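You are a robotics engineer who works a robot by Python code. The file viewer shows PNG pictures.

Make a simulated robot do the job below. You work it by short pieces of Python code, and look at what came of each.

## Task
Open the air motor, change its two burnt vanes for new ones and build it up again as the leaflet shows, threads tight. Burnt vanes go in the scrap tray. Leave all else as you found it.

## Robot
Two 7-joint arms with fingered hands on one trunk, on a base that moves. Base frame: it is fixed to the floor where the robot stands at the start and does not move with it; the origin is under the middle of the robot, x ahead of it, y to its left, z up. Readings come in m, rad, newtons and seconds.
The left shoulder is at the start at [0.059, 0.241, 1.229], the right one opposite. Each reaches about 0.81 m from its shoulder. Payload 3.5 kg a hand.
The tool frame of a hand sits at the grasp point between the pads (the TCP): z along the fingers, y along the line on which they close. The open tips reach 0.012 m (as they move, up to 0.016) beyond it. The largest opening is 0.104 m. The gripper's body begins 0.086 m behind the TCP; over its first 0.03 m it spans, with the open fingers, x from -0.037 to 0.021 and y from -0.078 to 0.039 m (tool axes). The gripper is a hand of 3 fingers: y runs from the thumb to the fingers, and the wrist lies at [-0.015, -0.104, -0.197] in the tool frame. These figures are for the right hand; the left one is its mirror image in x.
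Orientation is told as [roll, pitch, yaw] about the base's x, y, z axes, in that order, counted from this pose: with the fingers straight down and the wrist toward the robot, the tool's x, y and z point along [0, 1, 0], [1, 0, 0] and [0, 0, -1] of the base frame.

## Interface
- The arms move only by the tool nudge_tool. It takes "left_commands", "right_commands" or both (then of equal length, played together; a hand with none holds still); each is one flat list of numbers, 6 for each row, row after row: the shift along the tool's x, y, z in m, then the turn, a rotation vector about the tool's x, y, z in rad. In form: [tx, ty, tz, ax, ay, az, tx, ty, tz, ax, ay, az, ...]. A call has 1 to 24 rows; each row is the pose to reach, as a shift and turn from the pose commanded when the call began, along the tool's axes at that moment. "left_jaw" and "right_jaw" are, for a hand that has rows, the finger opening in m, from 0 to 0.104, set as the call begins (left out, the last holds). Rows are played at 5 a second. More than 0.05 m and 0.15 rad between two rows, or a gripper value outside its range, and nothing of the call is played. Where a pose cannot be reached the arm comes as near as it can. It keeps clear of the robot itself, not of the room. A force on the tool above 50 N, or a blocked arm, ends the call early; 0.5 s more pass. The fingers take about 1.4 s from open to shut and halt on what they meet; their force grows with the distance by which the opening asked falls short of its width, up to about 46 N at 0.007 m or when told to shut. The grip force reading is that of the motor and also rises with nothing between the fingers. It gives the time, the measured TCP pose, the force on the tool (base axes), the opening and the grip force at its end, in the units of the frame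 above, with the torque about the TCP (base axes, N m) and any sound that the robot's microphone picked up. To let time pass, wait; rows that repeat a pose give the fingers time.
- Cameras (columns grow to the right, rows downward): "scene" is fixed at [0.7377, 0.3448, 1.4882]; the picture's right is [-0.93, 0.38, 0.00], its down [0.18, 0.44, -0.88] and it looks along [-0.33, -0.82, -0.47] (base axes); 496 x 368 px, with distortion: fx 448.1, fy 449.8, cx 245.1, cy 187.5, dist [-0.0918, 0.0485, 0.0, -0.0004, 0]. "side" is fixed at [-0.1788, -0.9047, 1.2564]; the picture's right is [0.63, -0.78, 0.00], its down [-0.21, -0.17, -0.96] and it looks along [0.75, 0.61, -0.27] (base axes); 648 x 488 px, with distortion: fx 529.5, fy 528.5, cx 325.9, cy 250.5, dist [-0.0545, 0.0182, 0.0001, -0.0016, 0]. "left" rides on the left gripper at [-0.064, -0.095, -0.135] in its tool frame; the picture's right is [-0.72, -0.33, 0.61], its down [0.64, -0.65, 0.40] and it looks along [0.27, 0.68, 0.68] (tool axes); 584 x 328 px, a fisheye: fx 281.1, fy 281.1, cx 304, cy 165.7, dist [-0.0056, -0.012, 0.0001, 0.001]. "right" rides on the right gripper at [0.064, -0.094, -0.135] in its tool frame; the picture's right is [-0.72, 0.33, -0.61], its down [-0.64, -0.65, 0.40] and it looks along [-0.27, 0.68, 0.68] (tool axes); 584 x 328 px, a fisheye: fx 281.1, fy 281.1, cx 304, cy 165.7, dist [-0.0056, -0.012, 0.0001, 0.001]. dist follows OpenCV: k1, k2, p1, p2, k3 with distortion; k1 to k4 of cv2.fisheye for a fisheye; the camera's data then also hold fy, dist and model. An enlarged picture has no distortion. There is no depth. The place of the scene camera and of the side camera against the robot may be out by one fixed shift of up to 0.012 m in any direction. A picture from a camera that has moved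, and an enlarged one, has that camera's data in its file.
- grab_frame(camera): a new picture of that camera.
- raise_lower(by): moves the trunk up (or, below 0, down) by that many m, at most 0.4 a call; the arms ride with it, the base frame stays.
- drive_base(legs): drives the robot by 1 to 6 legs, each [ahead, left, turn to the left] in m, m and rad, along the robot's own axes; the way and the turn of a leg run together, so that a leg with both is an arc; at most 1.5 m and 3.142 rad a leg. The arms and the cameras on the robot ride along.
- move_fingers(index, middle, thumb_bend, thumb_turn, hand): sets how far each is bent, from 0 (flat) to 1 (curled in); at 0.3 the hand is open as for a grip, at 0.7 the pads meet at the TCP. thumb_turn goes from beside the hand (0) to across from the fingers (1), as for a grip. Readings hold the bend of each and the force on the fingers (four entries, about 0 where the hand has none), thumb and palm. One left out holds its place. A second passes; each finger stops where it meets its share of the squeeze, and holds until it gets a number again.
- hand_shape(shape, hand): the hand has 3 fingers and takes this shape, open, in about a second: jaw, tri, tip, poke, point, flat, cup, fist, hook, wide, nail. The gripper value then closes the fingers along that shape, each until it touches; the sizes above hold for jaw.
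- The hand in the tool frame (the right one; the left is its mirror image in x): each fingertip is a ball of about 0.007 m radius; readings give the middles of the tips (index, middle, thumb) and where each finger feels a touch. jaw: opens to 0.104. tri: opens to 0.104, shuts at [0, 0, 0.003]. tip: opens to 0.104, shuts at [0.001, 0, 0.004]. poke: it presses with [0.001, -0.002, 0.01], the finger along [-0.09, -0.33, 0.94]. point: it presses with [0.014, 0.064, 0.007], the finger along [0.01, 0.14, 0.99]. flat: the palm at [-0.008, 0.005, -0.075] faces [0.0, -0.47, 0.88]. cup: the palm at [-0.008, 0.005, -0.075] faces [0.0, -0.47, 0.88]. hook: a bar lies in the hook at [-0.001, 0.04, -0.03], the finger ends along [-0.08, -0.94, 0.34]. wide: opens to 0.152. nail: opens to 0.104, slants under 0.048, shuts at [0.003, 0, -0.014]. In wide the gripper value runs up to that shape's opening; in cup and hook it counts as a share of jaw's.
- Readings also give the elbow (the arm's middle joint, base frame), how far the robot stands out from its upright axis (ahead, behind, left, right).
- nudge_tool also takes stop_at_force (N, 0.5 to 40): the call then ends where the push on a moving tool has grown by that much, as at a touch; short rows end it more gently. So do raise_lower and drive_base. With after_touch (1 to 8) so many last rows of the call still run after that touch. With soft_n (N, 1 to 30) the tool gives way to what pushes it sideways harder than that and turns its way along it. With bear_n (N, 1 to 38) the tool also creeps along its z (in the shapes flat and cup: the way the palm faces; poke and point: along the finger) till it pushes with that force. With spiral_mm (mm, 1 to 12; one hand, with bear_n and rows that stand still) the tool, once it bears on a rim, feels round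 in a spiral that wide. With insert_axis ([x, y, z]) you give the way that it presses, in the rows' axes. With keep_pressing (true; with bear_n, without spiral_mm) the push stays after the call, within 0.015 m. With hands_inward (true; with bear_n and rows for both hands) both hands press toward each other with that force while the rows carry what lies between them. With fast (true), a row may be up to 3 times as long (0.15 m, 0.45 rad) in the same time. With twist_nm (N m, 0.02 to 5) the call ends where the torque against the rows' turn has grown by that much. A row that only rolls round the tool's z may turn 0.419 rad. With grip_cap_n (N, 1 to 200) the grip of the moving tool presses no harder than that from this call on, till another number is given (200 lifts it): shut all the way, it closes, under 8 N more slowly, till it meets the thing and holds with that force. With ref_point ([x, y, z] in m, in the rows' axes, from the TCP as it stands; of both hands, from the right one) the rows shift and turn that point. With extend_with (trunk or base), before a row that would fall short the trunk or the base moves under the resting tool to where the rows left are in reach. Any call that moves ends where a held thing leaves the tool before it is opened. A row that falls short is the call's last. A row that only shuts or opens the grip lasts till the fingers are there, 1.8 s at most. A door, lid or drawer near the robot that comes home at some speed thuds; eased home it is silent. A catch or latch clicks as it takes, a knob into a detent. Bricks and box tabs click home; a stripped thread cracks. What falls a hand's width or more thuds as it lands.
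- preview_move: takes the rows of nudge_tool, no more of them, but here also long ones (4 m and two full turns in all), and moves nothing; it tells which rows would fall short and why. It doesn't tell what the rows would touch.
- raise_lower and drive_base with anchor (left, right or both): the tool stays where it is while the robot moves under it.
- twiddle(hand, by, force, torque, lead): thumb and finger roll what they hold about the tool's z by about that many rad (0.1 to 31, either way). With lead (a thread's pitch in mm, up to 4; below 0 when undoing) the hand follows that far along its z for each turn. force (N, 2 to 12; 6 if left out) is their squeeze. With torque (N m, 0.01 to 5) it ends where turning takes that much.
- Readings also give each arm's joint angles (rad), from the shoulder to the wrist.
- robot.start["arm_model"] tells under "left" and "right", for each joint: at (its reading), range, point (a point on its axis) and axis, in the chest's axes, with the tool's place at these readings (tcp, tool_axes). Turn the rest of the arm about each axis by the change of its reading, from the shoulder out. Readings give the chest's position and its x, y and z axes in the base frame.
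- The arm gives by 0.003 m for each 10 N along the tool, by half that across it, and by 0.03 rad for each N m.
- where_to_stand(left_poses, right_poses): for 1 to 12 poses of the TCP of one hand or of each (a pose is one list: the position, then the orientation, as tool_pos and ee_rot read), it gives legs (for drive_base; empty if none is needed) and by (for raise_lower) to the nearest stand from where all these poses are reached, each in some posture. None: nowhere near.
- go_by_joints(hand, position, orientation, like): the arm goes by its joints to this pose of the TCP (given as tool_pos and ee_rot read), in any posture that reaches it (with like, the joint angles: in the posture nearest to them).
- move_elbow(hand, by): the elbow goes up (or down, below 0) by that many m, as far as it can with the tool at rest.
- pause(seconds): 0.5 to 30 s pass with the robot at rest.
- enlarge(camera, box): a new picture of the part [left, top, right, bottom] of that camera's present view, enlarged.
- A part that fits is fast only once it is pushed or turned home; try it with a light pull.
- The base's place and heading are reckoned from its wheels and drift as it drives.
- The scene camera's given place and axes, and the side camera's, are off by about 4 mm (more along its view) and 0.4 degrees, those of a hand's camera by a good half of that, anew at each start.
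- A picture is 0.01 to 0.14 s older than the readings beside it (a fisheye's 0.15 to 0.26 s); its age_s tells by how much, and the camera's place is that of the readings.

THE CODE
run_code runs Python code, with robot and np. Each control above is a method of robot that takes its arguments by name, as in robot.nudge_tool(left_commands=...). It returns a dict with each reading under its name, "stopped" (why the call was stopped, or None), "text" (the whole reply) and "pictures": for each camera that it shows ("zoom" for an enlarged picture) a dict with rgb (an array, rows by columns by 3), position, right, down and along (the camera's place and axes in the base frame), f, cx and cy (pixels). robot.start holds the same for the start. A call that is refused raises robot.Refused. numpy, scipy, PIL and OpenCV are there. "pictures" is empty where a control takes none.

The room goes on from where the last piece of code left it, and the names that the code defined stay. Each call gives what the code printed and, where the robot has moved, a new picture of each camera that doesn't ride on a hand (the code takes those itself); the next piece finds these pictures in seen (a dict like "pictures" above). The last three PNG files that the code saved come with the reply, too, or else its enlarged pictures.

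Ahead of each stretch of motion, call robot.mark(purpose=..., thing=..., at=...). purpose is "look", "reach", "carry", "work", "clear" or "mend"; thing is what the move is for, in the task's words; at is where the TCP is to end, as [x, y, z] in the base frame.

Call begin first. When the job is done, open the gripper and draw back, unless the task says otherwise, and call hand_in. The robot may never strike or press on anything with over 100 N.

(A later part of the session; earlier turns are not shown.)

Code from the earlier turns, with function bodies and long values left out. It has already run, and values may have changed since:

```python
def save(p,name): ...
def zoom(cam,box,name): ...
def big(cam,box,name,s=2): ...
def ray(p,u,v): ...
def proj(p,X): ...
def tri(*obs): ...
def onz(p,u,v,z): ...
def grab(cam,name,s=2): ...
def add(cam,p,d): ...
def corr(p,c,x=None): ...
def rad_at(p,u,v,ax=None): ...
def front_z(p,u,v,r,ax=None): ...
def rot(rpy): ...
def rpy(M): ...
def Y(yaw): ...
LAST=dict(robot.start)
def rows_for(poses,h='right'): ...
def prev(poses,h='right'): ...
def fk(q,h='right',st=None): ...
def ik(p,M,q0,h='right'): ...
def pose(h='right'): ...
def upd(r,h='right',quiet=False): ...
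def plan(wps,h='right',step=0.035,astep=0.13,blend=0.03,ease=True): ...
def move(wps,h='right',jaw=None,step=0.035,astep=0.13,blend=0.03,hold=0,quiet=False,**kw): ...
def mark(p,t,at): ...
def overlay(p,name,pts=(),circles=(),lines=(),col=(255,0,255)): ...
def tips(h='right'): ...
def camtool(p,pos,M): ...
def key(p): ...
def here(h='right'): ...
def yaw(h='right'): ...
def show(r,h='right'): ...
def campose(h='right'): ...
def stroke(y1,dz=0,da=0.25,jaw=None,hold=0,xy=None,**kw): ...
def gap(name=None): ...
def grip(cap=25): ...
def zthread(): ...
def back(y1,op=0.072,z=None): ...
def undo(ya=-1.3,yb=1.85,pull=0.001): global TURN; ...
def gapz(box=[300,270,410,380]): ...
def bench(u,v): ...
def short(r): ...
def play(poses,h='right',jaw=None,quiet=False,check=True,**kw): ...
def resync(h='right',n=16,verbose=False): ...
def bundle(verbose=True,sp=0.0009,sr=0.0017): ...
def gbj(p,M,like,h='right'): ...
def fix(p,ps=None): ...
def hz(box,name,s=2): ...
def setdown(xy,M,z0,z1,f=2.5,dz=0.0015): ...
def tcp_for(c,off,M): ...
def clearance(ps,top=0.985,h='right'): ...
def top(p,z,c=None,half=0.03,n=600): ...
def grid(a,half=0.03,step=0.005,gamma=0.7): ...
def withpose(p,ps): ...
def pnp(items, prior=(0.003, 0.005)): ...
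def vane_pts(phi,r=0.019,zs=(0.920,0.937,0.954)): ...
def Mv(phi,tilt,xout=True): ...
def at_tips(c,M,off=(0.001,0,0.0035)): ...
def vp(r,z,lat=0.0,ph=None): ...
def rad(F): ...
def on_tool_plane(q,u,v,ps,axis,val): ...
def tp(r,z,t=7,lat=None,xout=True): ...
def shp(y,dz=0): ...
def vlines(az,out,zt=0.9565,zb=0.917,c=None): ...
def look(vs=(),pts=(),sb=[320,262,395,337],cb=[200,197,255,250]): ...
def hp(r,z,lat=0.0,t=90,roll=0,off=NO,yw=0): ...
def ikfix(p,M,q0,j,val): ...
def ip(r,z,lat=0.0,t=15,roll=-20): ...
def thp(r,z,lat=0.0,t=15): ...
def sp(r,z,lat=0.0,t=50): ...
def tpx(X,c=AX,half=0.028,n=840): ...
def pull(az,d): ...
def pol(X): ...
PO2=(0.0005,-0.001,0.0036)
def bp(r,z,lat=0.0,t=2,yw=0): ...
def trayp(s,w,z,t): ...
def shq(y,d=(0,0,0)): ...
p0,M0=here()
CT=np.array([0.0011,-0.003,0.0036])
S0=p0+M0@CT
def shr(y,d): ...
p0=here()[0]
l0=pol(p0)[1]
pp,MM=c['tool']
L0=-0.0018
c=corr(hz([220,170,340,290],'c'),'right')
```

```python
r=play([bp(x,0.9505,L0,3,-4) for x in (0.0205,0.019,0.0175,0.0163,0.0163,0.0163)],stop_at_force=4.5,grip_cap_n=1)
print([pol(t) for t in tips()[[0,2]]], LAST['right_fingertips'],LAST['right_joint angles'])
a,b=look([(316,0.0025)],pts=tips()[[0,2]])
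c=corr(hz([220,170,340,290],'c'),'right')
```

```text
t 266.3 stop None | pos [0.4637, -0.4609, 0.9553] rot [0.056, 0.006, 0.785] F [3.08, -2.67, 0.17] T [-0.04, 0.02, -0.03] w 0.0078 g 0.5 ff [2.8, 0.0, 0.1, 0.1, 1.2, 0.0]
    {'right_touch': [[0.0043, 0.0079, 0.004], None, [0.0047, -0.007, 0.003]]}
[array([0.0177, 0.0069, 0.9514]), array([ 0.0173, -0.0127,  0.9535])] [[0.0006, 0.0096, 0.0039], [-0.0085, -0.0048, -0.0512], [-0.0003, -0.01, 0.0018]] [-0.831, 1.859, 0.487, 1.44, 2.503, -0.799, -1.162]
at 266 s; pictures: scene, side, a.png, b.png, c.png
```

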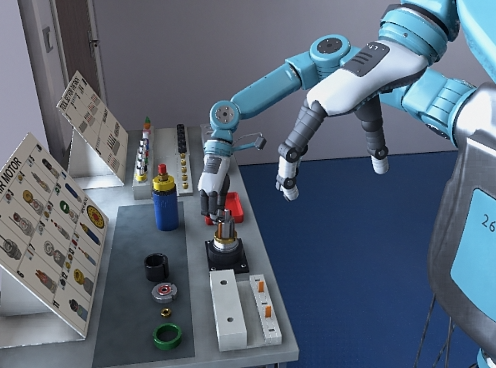

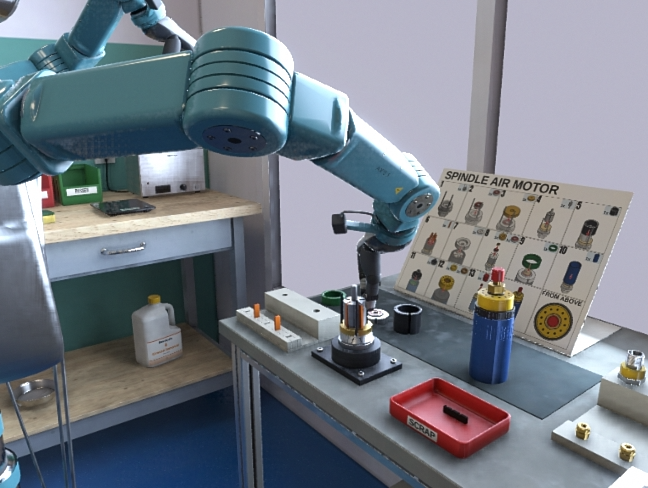

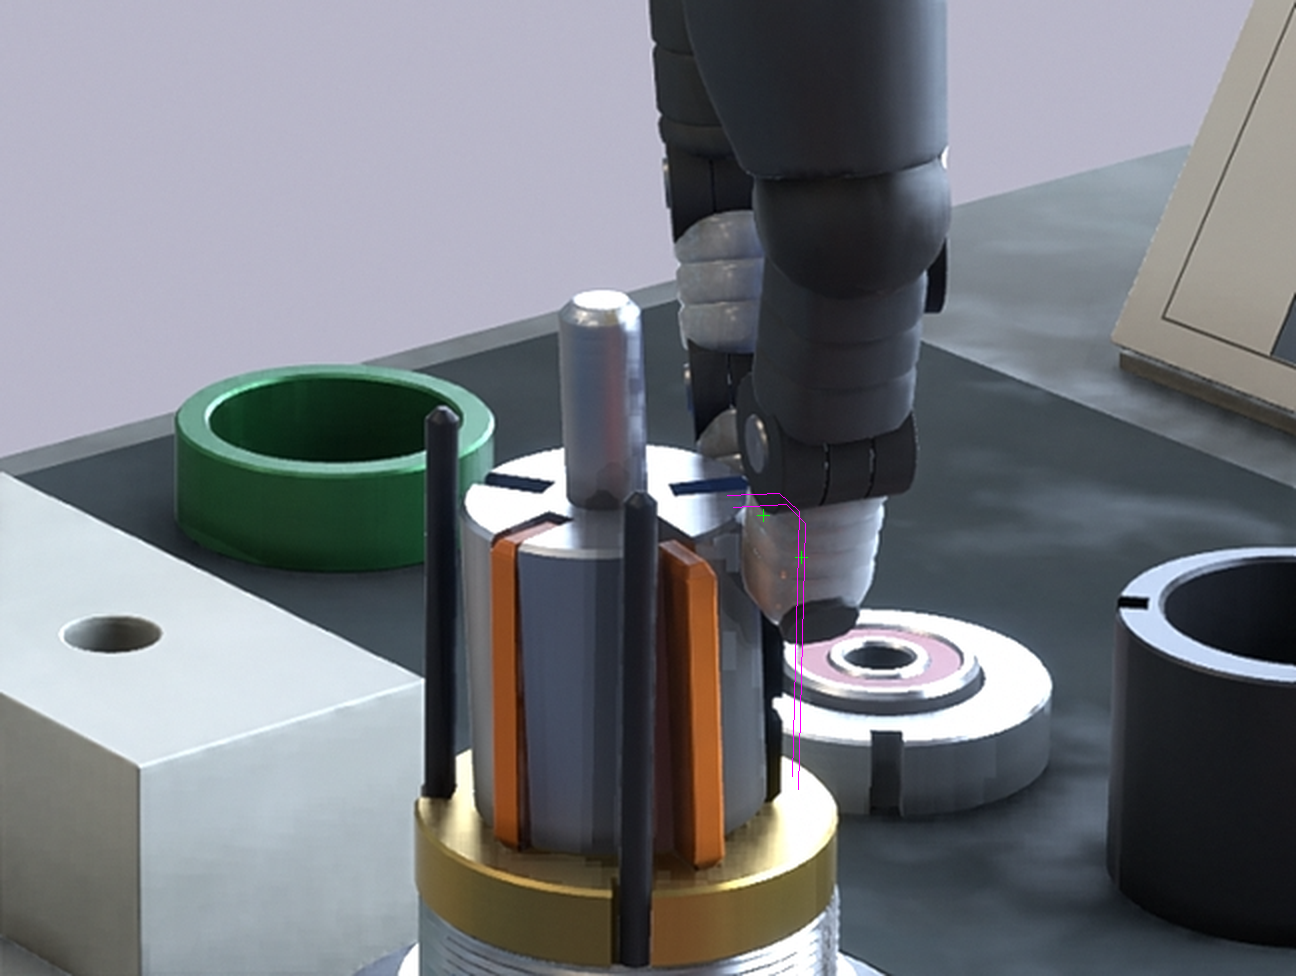

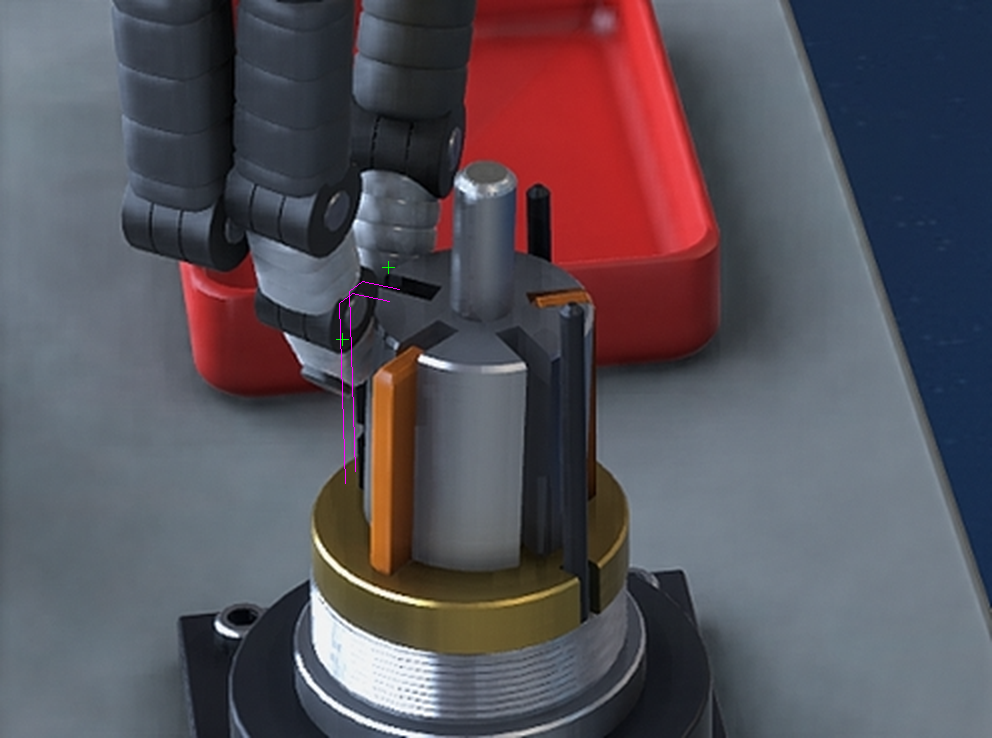

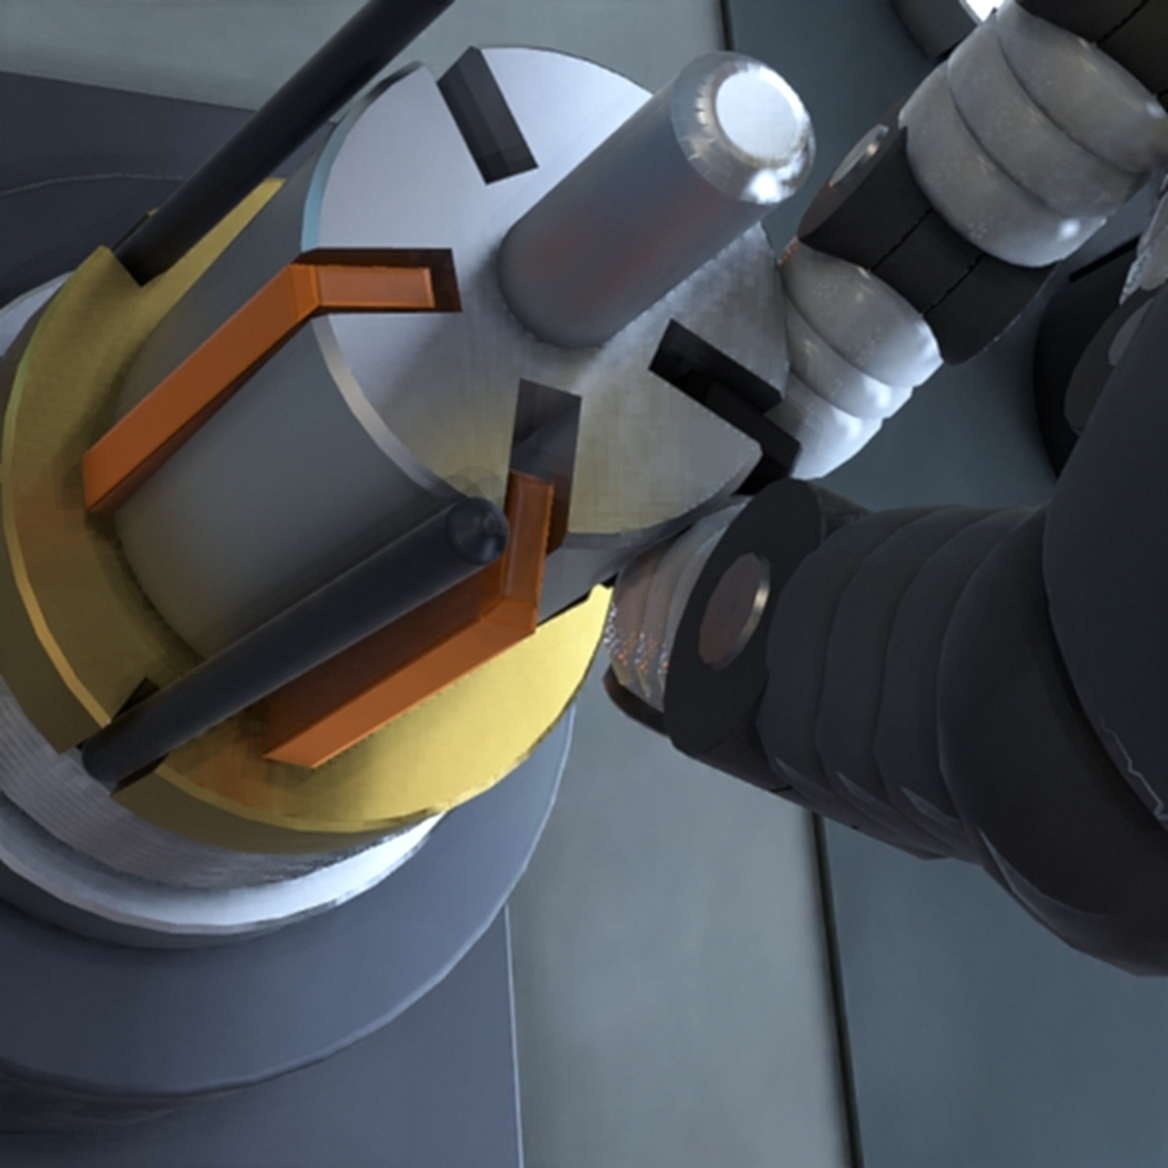

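```python
L0=-0.0008
mark('work','burnt vane 1: pinch it and draw it out',bp(0.0255,0.951,L0,3,-3)[0])
r=play([here(),bp(0.018,0.9505,-0.0013,3,-4),bp(0.0205,0.9505,L0,3,-4),bp(0.023,0.9506,L0,3,-3),bp(0.025,0.9507,L0,3,-3)],jaw=0.0,grip_cap_n=5)
print([pol(t) for t in tips()[[0,2]]], LAST['right_fingertips'],LAST['right_joint angles'])
a,b=look([],pts=tips()[[0,2]])
c=corr(hz([220,170,340,290],'c'),'right')
```

```text
t 268.2 stop stopped in row 5 (right hand): the held thing left the tool; the commanded pose is now the measured one | pos [0.4713, -0.464, 0.9547] rot [0.059, 0.004, 0.809] F [0.0, 0.8, 0.2] T [0.02, 0.0, -0.04] w 0.0003 g 3.0 ff [0.0, 0.0, 0.0, 0.1, 0.0, 0.0]
    {'stopped in row 5 (right hand)': 'the held thing left the tool; the commanded pose is now the measured one'}
   cmd (array([ 0.4715, -0.4641,  0.9542]), array([0.0585, 0.0022, 0.811 ]))
[array([0.0243, 0.0052, 0.9508]), array([ 0.0252, -0.0047,  0.9517])] [[0.0013, 0.0052, 0.004], [-0.0084, -0.0042, -0.0476], [0.0, -0.0047, 0.003]] [-0.902, 1.894, 0.531, 1.372, 2.567, -0.831, -1.234]
at 268 s; pictures: scene, side, a.png, b.png, c.png
```

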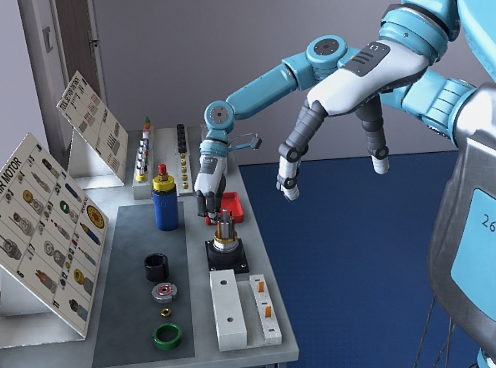

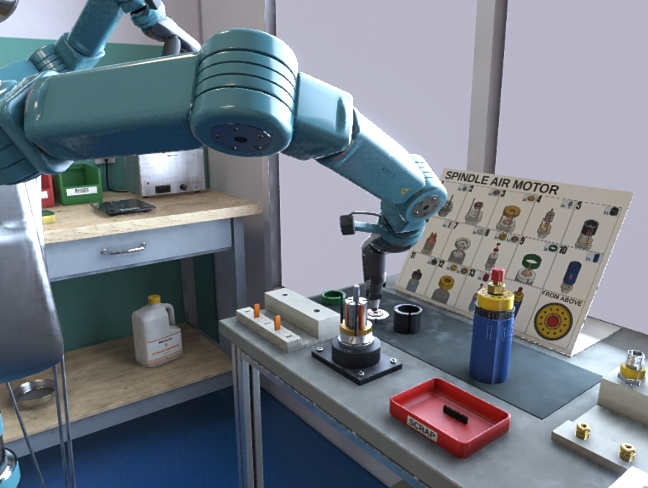

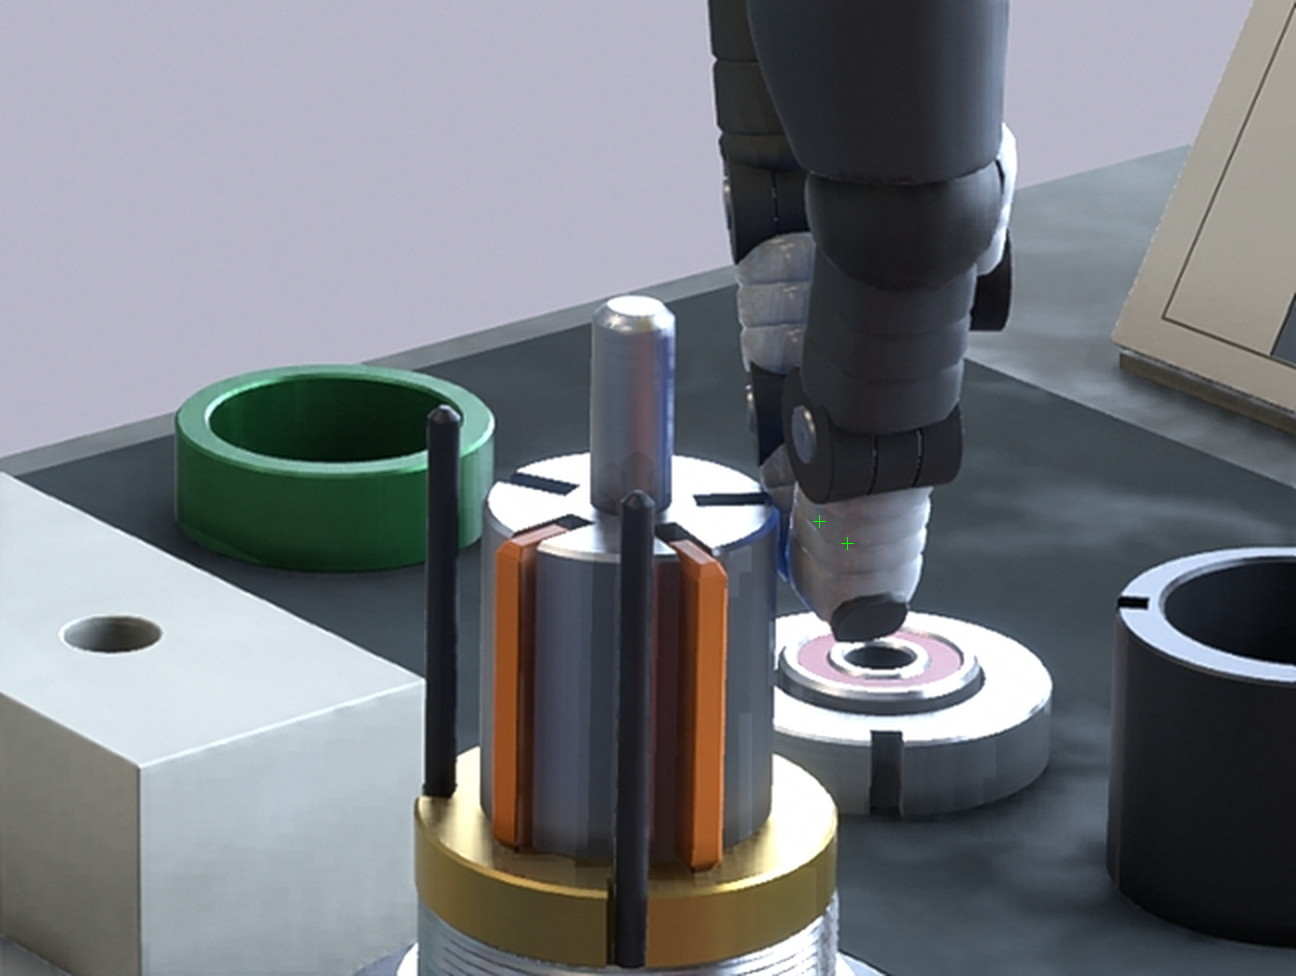

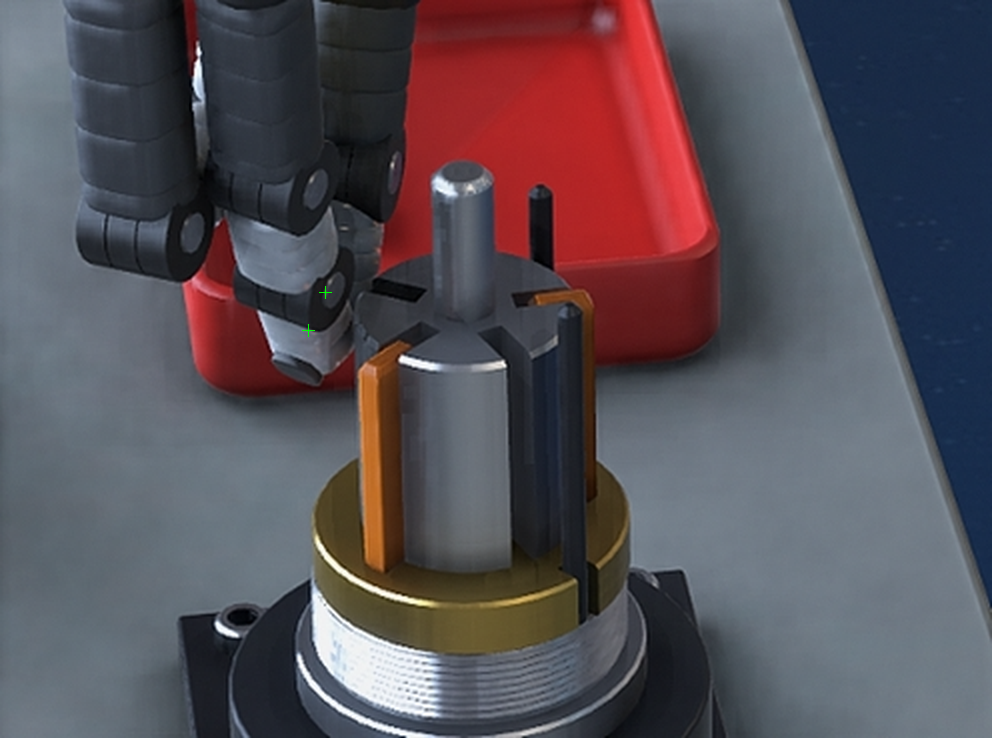

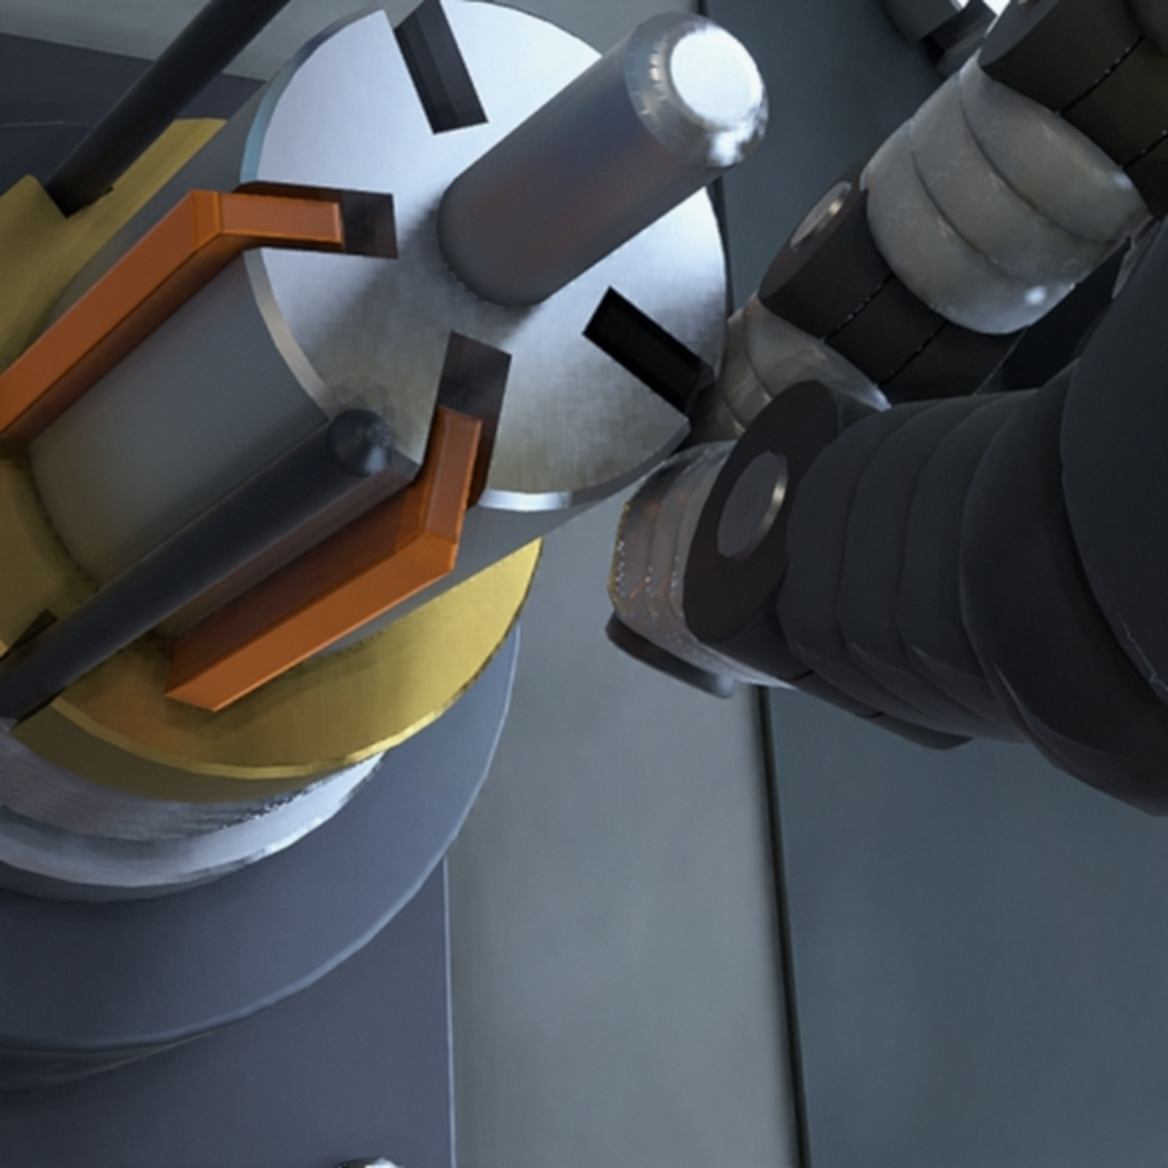

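```python
SH=np.array([0.4517,-0.4467,0.976])
def shq(y,d=(0,0,0)): return (at_tips(SH+np.array(d),Y(y),(0.0005,-0.001,0.0035)),Y(y))
mark('mend','rotor shaft (work burnt vane 1 out again)',shq(0.45)[0])
r=play([bp(0.029,0.954,0,3,-4),bp(0.031,0.963,0,2,-7),bp(0.031,0.973,0,1,-12)],quiet=True)
phi=np.radians(298)
r=play([(at_tips(vp(0.029,0.977,0.009),Y(0.55),PO2),Y(0.55)),(at_tips(vp(0.024,0.977,0.004),Y(0.48),PO2),Y(0.48)),(at_tips(vp(0.018,0.9765,0.001),Y(0.45),PO2),Y(0.45)),shq(0.45,pull(298,0.011)[:2]+(0,)),shq(0.45,pull(298,0.004)[:2]+(0,)),shq(0.45),shq(0.45)],jaw=0.02,grip_cap_n=10)
print(tips(),LAST['right_joint angles'])
a,b=look([],pts=tips()[[0,2]])
```

```text
t 271.1 stop None | pos [0.4515, -0.4483, 0.9781] rot [-0.002, 0.001, 0.449] F [0.5, -0.2, -0.6] T [-0.04, 0.0, -0.03] w 0.0206 g 0.1 ff [0.0, 0.0, 0.0, 0.1, 0.0, 0.0]
[[ 0.4666 -0.441   0.974 ]
 [ 0.4531 -0.4577  1.0255]
 [ 0.4359 -0.4558  0.9754]] [-0.185, 1.792, -0.054, 1.791, 1.97, -0.564, -0.405]
at 271 s; pictures: scene, side, a.png, b.png
```

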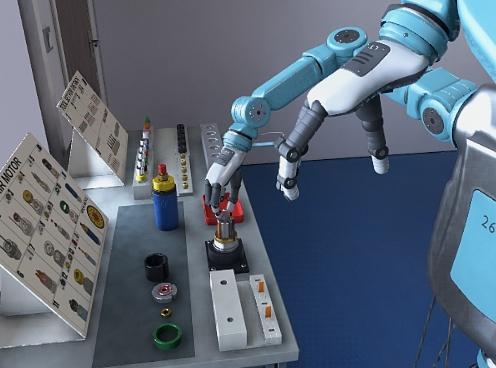

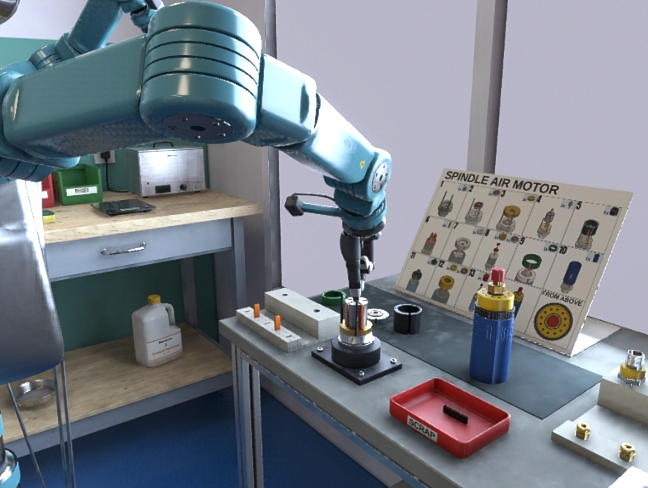

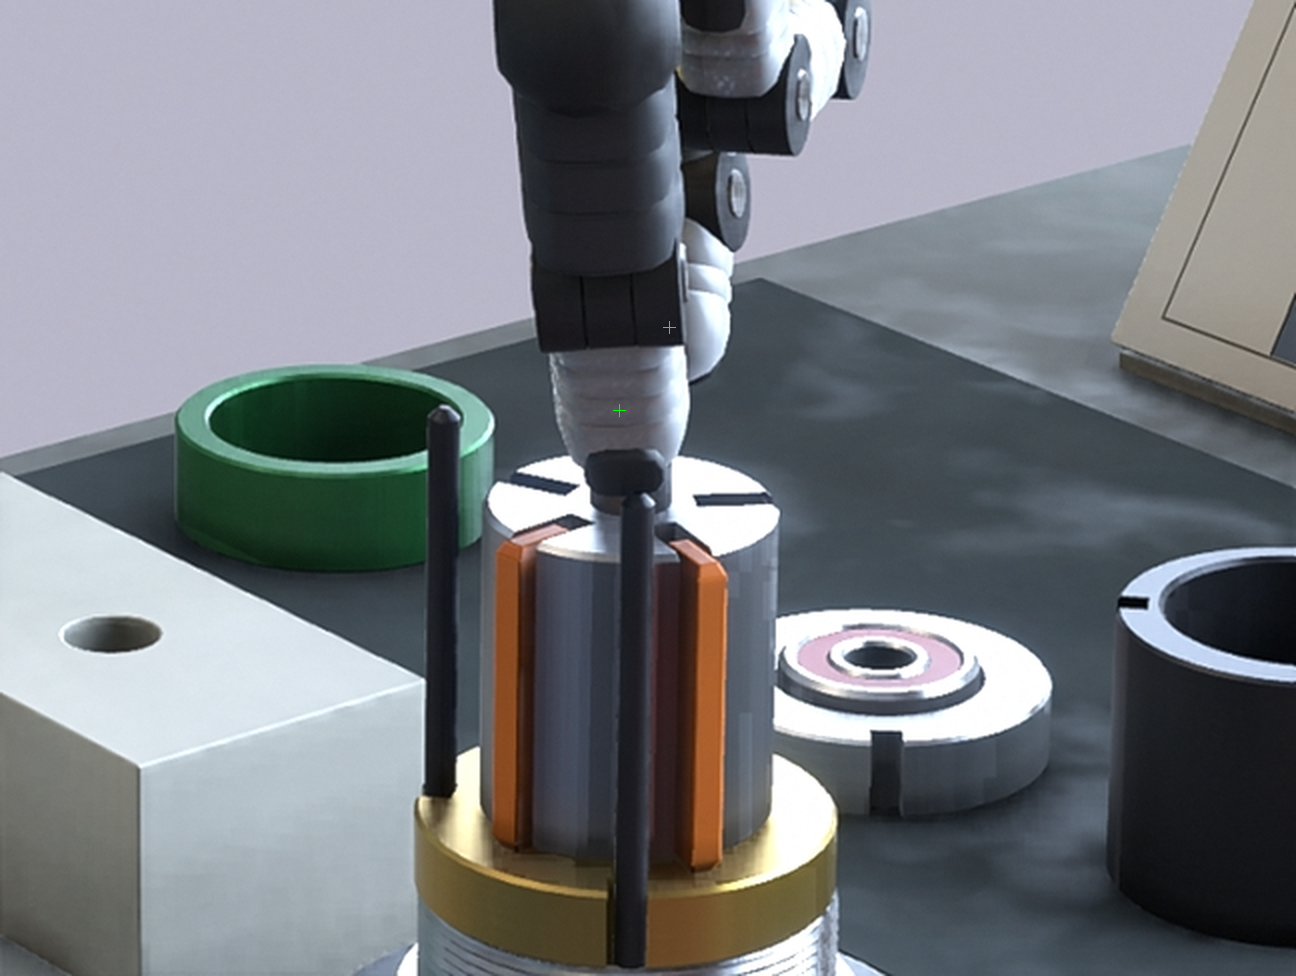

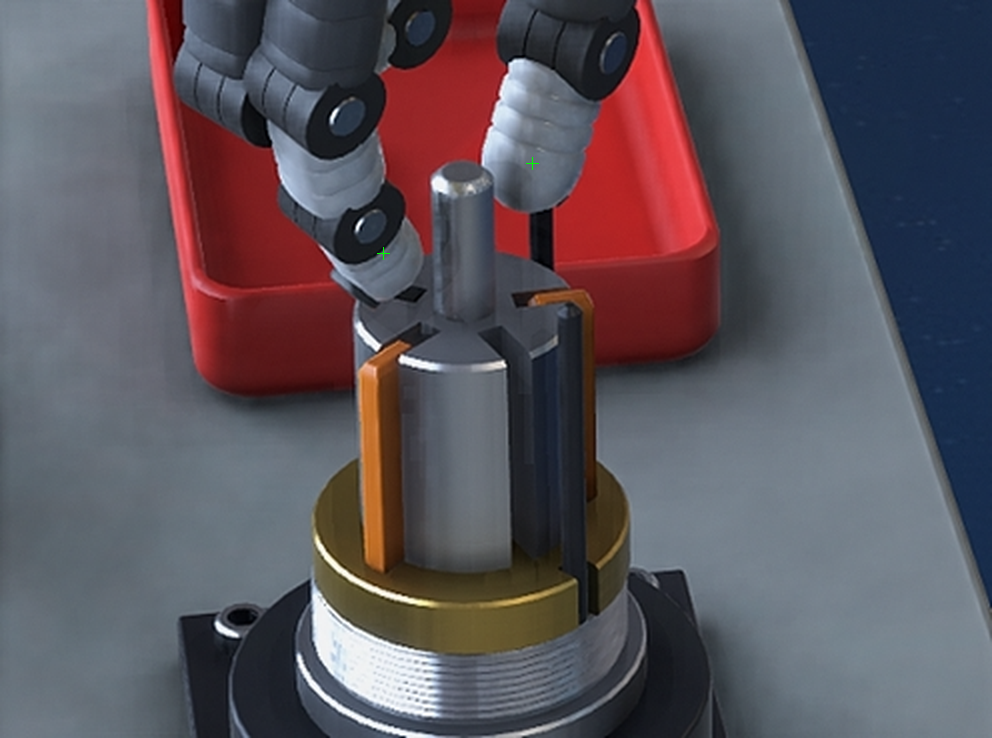

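```python
SH=SH+0.002*np.array([np.cos(np.radians(122)),np.sin(np.radians(122)),0])+[0,0,0.0005]
r=play([shq(0.45),shq(0.45),shq(0.45)],jaw=0.0,grip_cap_n=6)
print(LAST['right_fingertips'],LAST.get('right_touch'))
mark('work','rotor shaft: work burnt vane 1 outward',shq(1.2,pull(340,0.0065))[0])
r=play([shq(0.46,pull(335,0.002)),shq(0.48,pull(335,0.004)),shq(0.52,pull(333,0.0058)),shq(0.62,pull(332,0.0065)),shq(0.76,pull(333,0.0065)),shq(0.90,pull(335,0.0065)),shq(1.04,pull(338,0.0065)),shq(1.15,pull(340,0.0065)),shq(1.15,pull(340,0.0065)),shq(1.15,pull(340,0.0065))],stop_at_force=7)
a,b=look([(344,0.0032)],pts=tips()[[0,2]])
```

```text
t 272.2 stop None | pos [0.4519, -0.447, 0.9779] rot [-0.002, 0.001, 0.449] F [0.3, 0.26, 0.86] T [-0.02, 0.02, 0.0] w 0.008 g 6.0 ff [3.6, 0.0, 0.1, 0.0, 2.9, 0.0]
    {'right_touch': [[0.0006, 0.0048, 0.0041], None, [-0.0003, -0.005, 0.0022]]}
[[0.0011, 0.0091, 0.0036], [-0.0095, -0.0026, -0.0474], [0.0007, -0.0118, 0.0034]] [[0.0006, 0.0048, 0.0041], None, [-0.0003, -0.005, 0.0022]]
t 274.3 stop None | pos [0.4573, -0.4477, 0.9816] rot [-0.004, 0.0, 1.15] F [0.71, -0.67, -0.06] T [0.0, -0.03, 0.0] w 0.0046 g 3.4 ff [1.5, 0.0, 0.0, 0.1, 1.4, 0.0]
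    {'right_touch': [[0.0026, 0.0035, 0.0039], None, [0.0039, -0.0051, 0.0017]]}
at 274 s; pictures: scene, side, a.png, b.png
```

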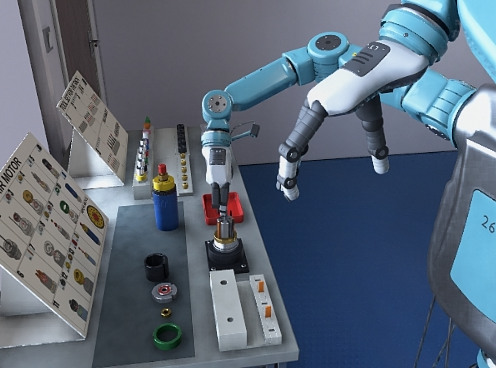

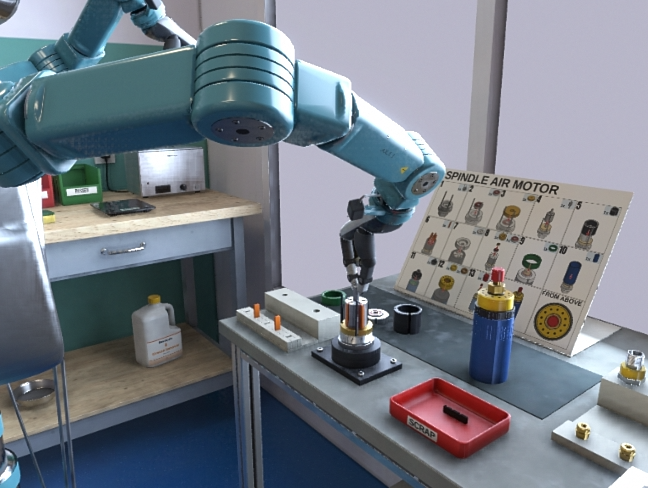

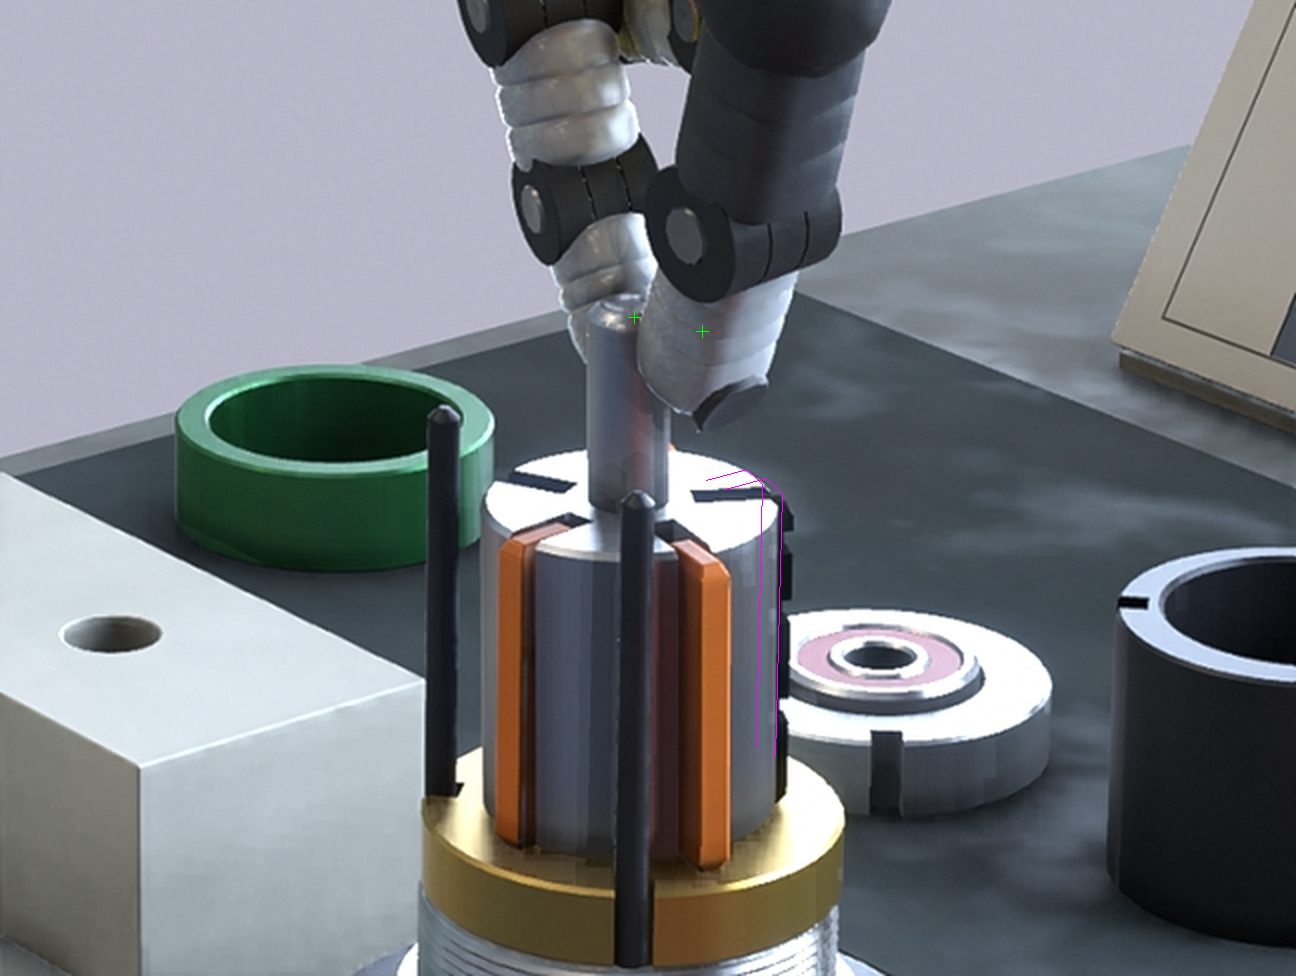

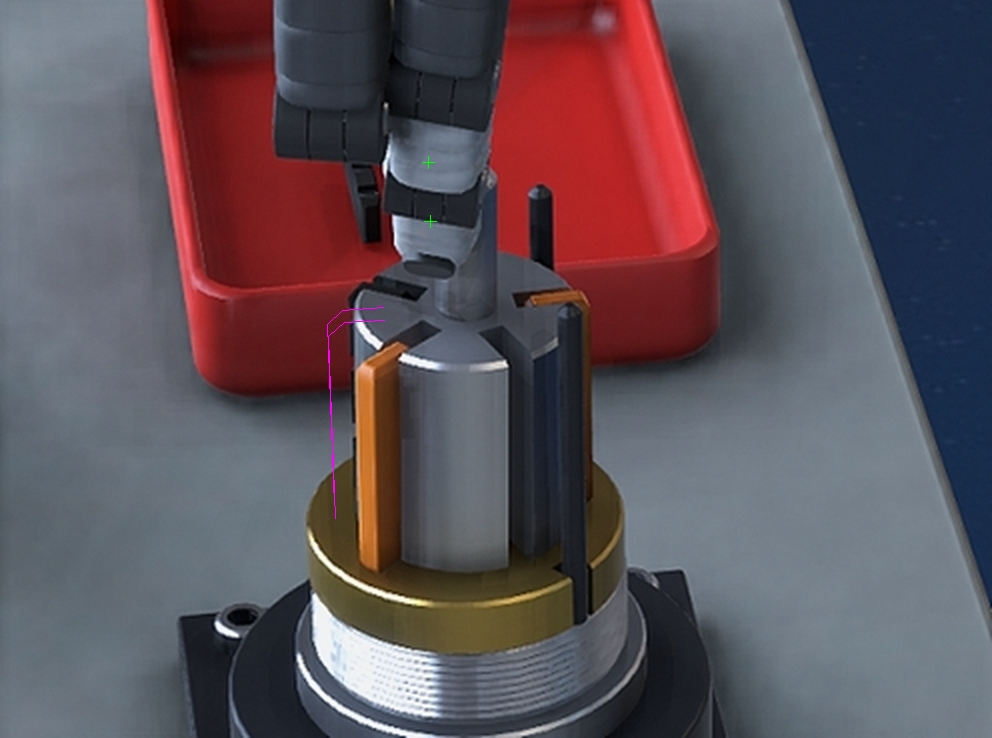

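```python
SH=np.array([0.4515,-0.4466,0.976])
mark('mend','rotor shaft (take it anew)',shq(-0.75)[0])
r=play([here(),shq(1.1,(0.003,-0.001,0.003))]+[shq(y,(0,0,0.004)) for y in (0.85,0.5,0.15,-0.2,-0.5)]+[shq(-0.7,(0,0,0.002)),shq(-0.75),shq(-0.75)],jaw=0.016,grip_cap_n=13)
print(tips(),LAST['right_joint angles'])
a,b=look([],pts=tips()[[0,2]])
```

```text
Traceback (most recent call last):
  File "code129", line 3, in <module>
    r=play([here(),shq(1.1,(0.003,-0.001,0.003))]+[shq(y,(0,0,0.004)) for y in (0.85,0.5,0.15,-0.2,-0.5)]+[shq(-0.7,(0,0,0.002)),shq(-0.75),shq(-0.75)],jaw=0.016,grip_cap_n=13)
  File "code33", line 9, in play
    r=upd(robot.nudge_tool(**a,**kw),h,quiet)
          ~~~~~~~~~~~~~~~~^^^^^^^^^^
Refused: row 3 steps farther than a row can; nothing moved
at 274 s; pictures: scene, side
```

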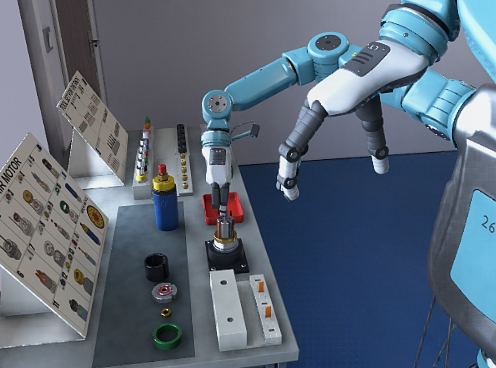

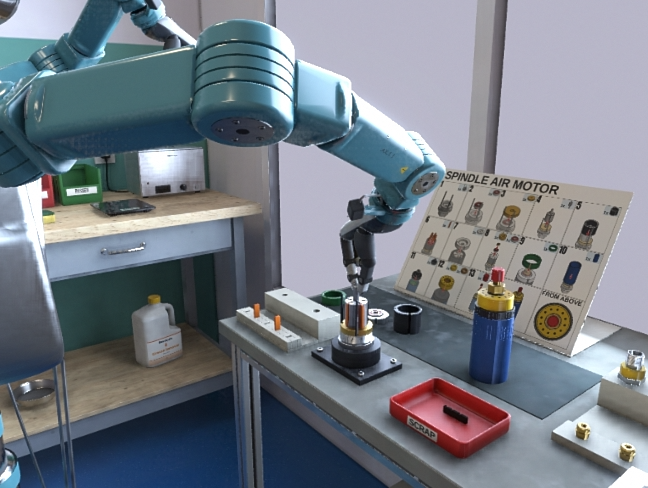

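```python
r=play([here(),shq(1.12,(0.003,-0.001,0.003)),shq(1.0,(0,0,0.004))]+[shq(y,(0,0,0.004)) for y in (0.72,0.38,0.04,-0.3,-0.58)]+[shq(-0.71,(0,0,0.002)),shq(-0.75),shq(-0.75)],jaw=0.016,grip_cap_n=13)
print(tips(),LAST['right_joint angles'])
a,b=look([],pts=tips()[[0,2]])
```

```text
t 277.8 stop None | pos [0.4519, -0.4498, 0.9792] rot [-0.001, -0.003, -0.749] F [0.7, -0.7, 1.0] T [0.0, 0.0, -0.01] w 0.0159 g 0.1 ff [0.1, 0.0, 0.0, 0.0, 0.1, 0.0]
[[ 0.4628 -0.4605  0.9758]
 [ 0.4433 -0.4533  1.0268]
 [ 0.4404 -0.4388  0.9752]] [0.431, 1.203, -0.288, 2.084, 0.656, -1.609, 1.26]
at 278 s; pictures: scene, side, a.png, b.png
```

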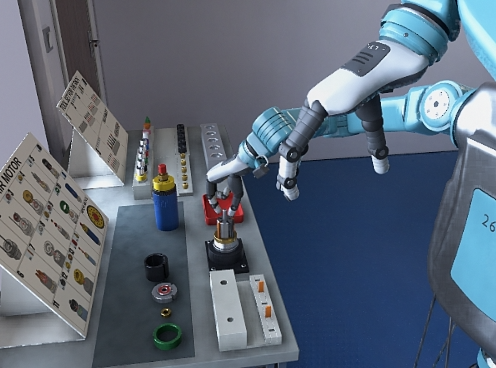

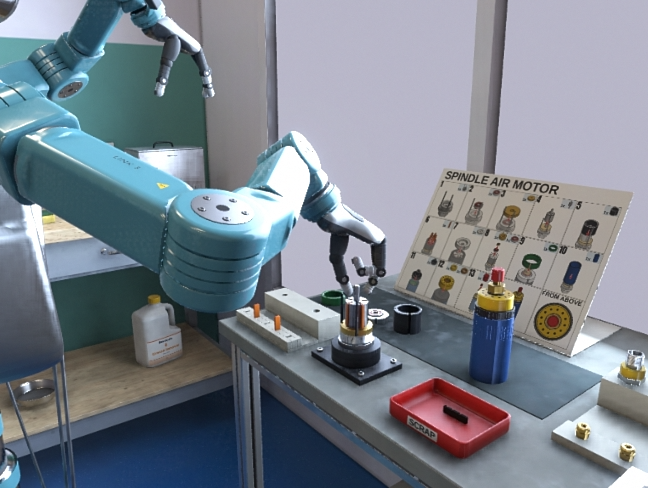

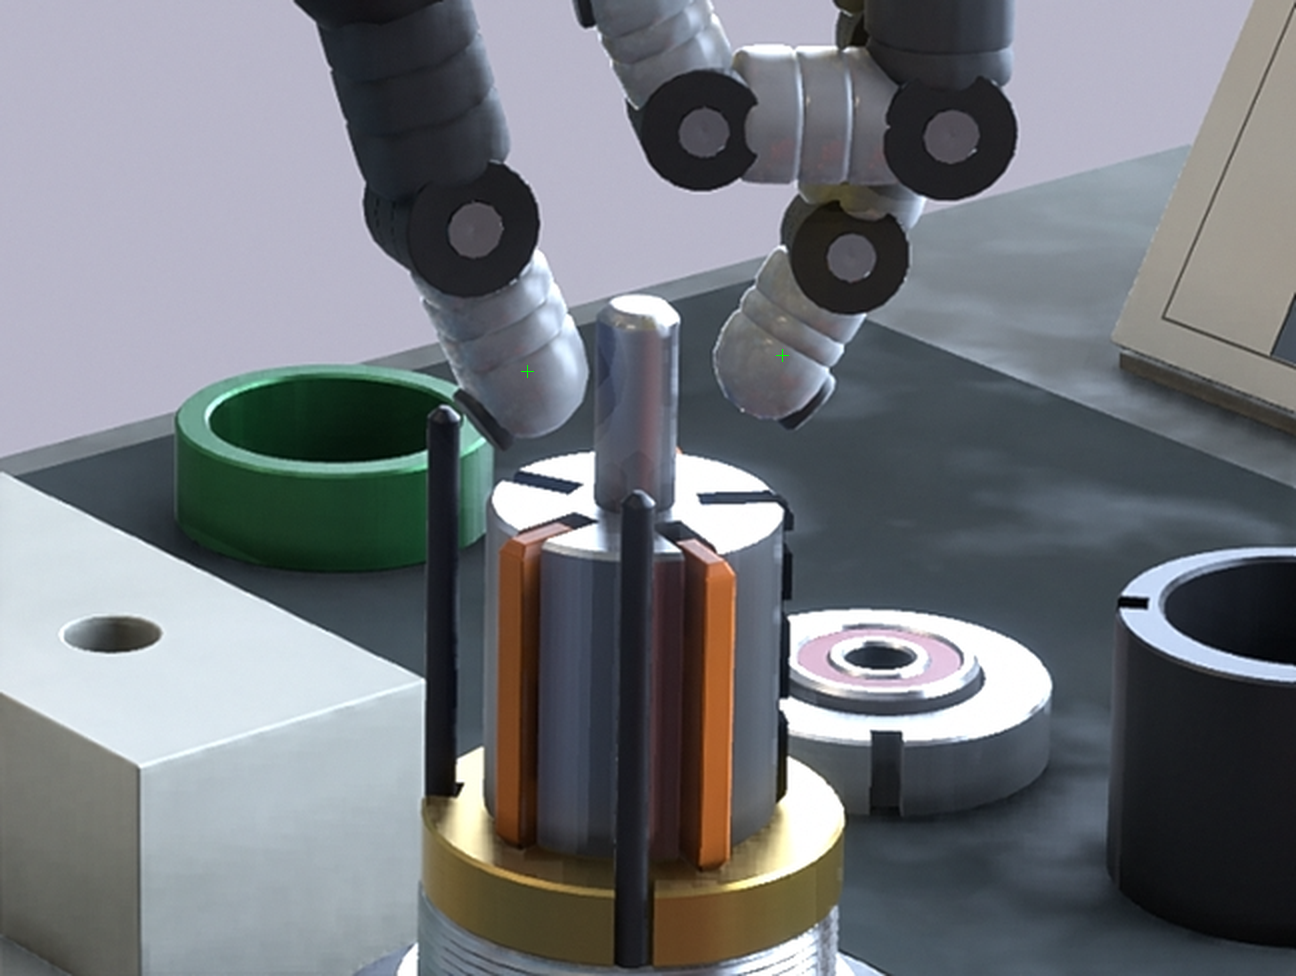

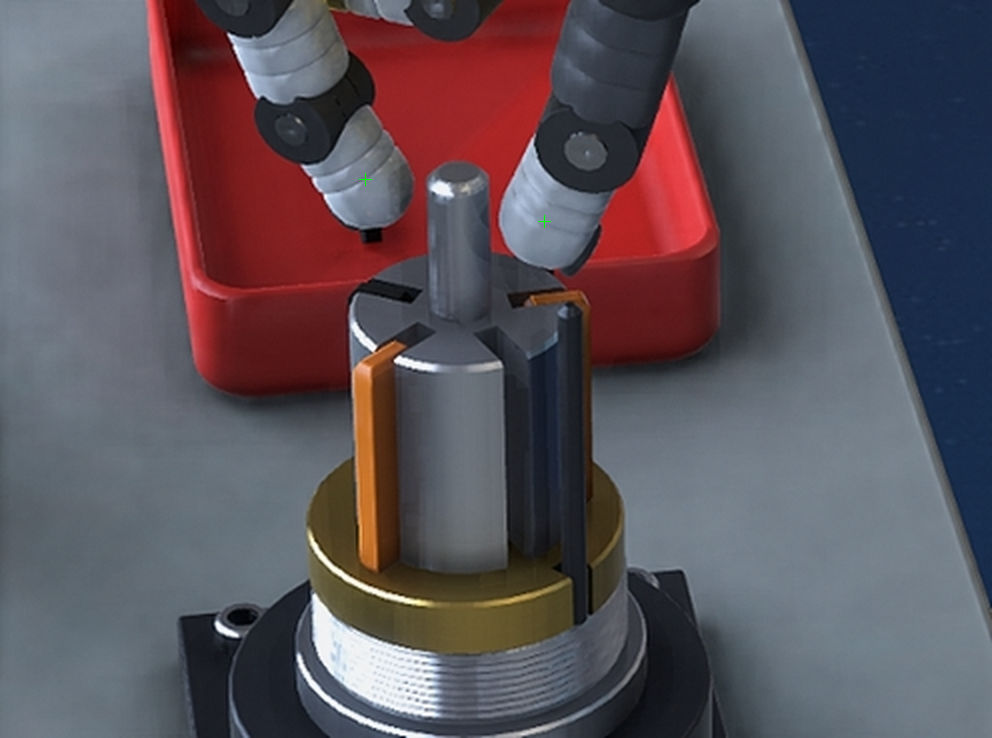

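```python
SH=SH+np.array([0.0005,0.0023,0])
r=play([shq(-0.75),shq(-0.75),shq(-0.75),shq(-0.75),shq(-0.75)],jaw=0.0,grip_cap_n=13)
print(LAST['right_fingertips'],LAST.get('right_touch'))
a,b=look([],pts=tips()[[0,2]])
```

```text
t 279.9 stop None | pos [0.4523, -0.4466, 0.9782] rot [-0.003, -0.002, -0.745] F [0.22, -0.13, 0.1] T [0.0, -0.01, 0.0] w 0.002 g 13.4 ff [13.2, 0.0, 0.1, 0.0, 13.1, 0.0]
    {'right_touch': [[0.0005, 0.0044, 0.0053], None, [0.0003, -0.0048, 0.0034]]}
[[0.0011, 0.0093, 0.0051], [-0.0081, -0.0042, -0.058], [0.0003, -0.0087, 0.0033]] [[0.0005, 0.0044, 0.0053], None, [0.0003, -0.0048, 0.0034]]
at 280 s; pictures: scene, side, a.png, b.png
```

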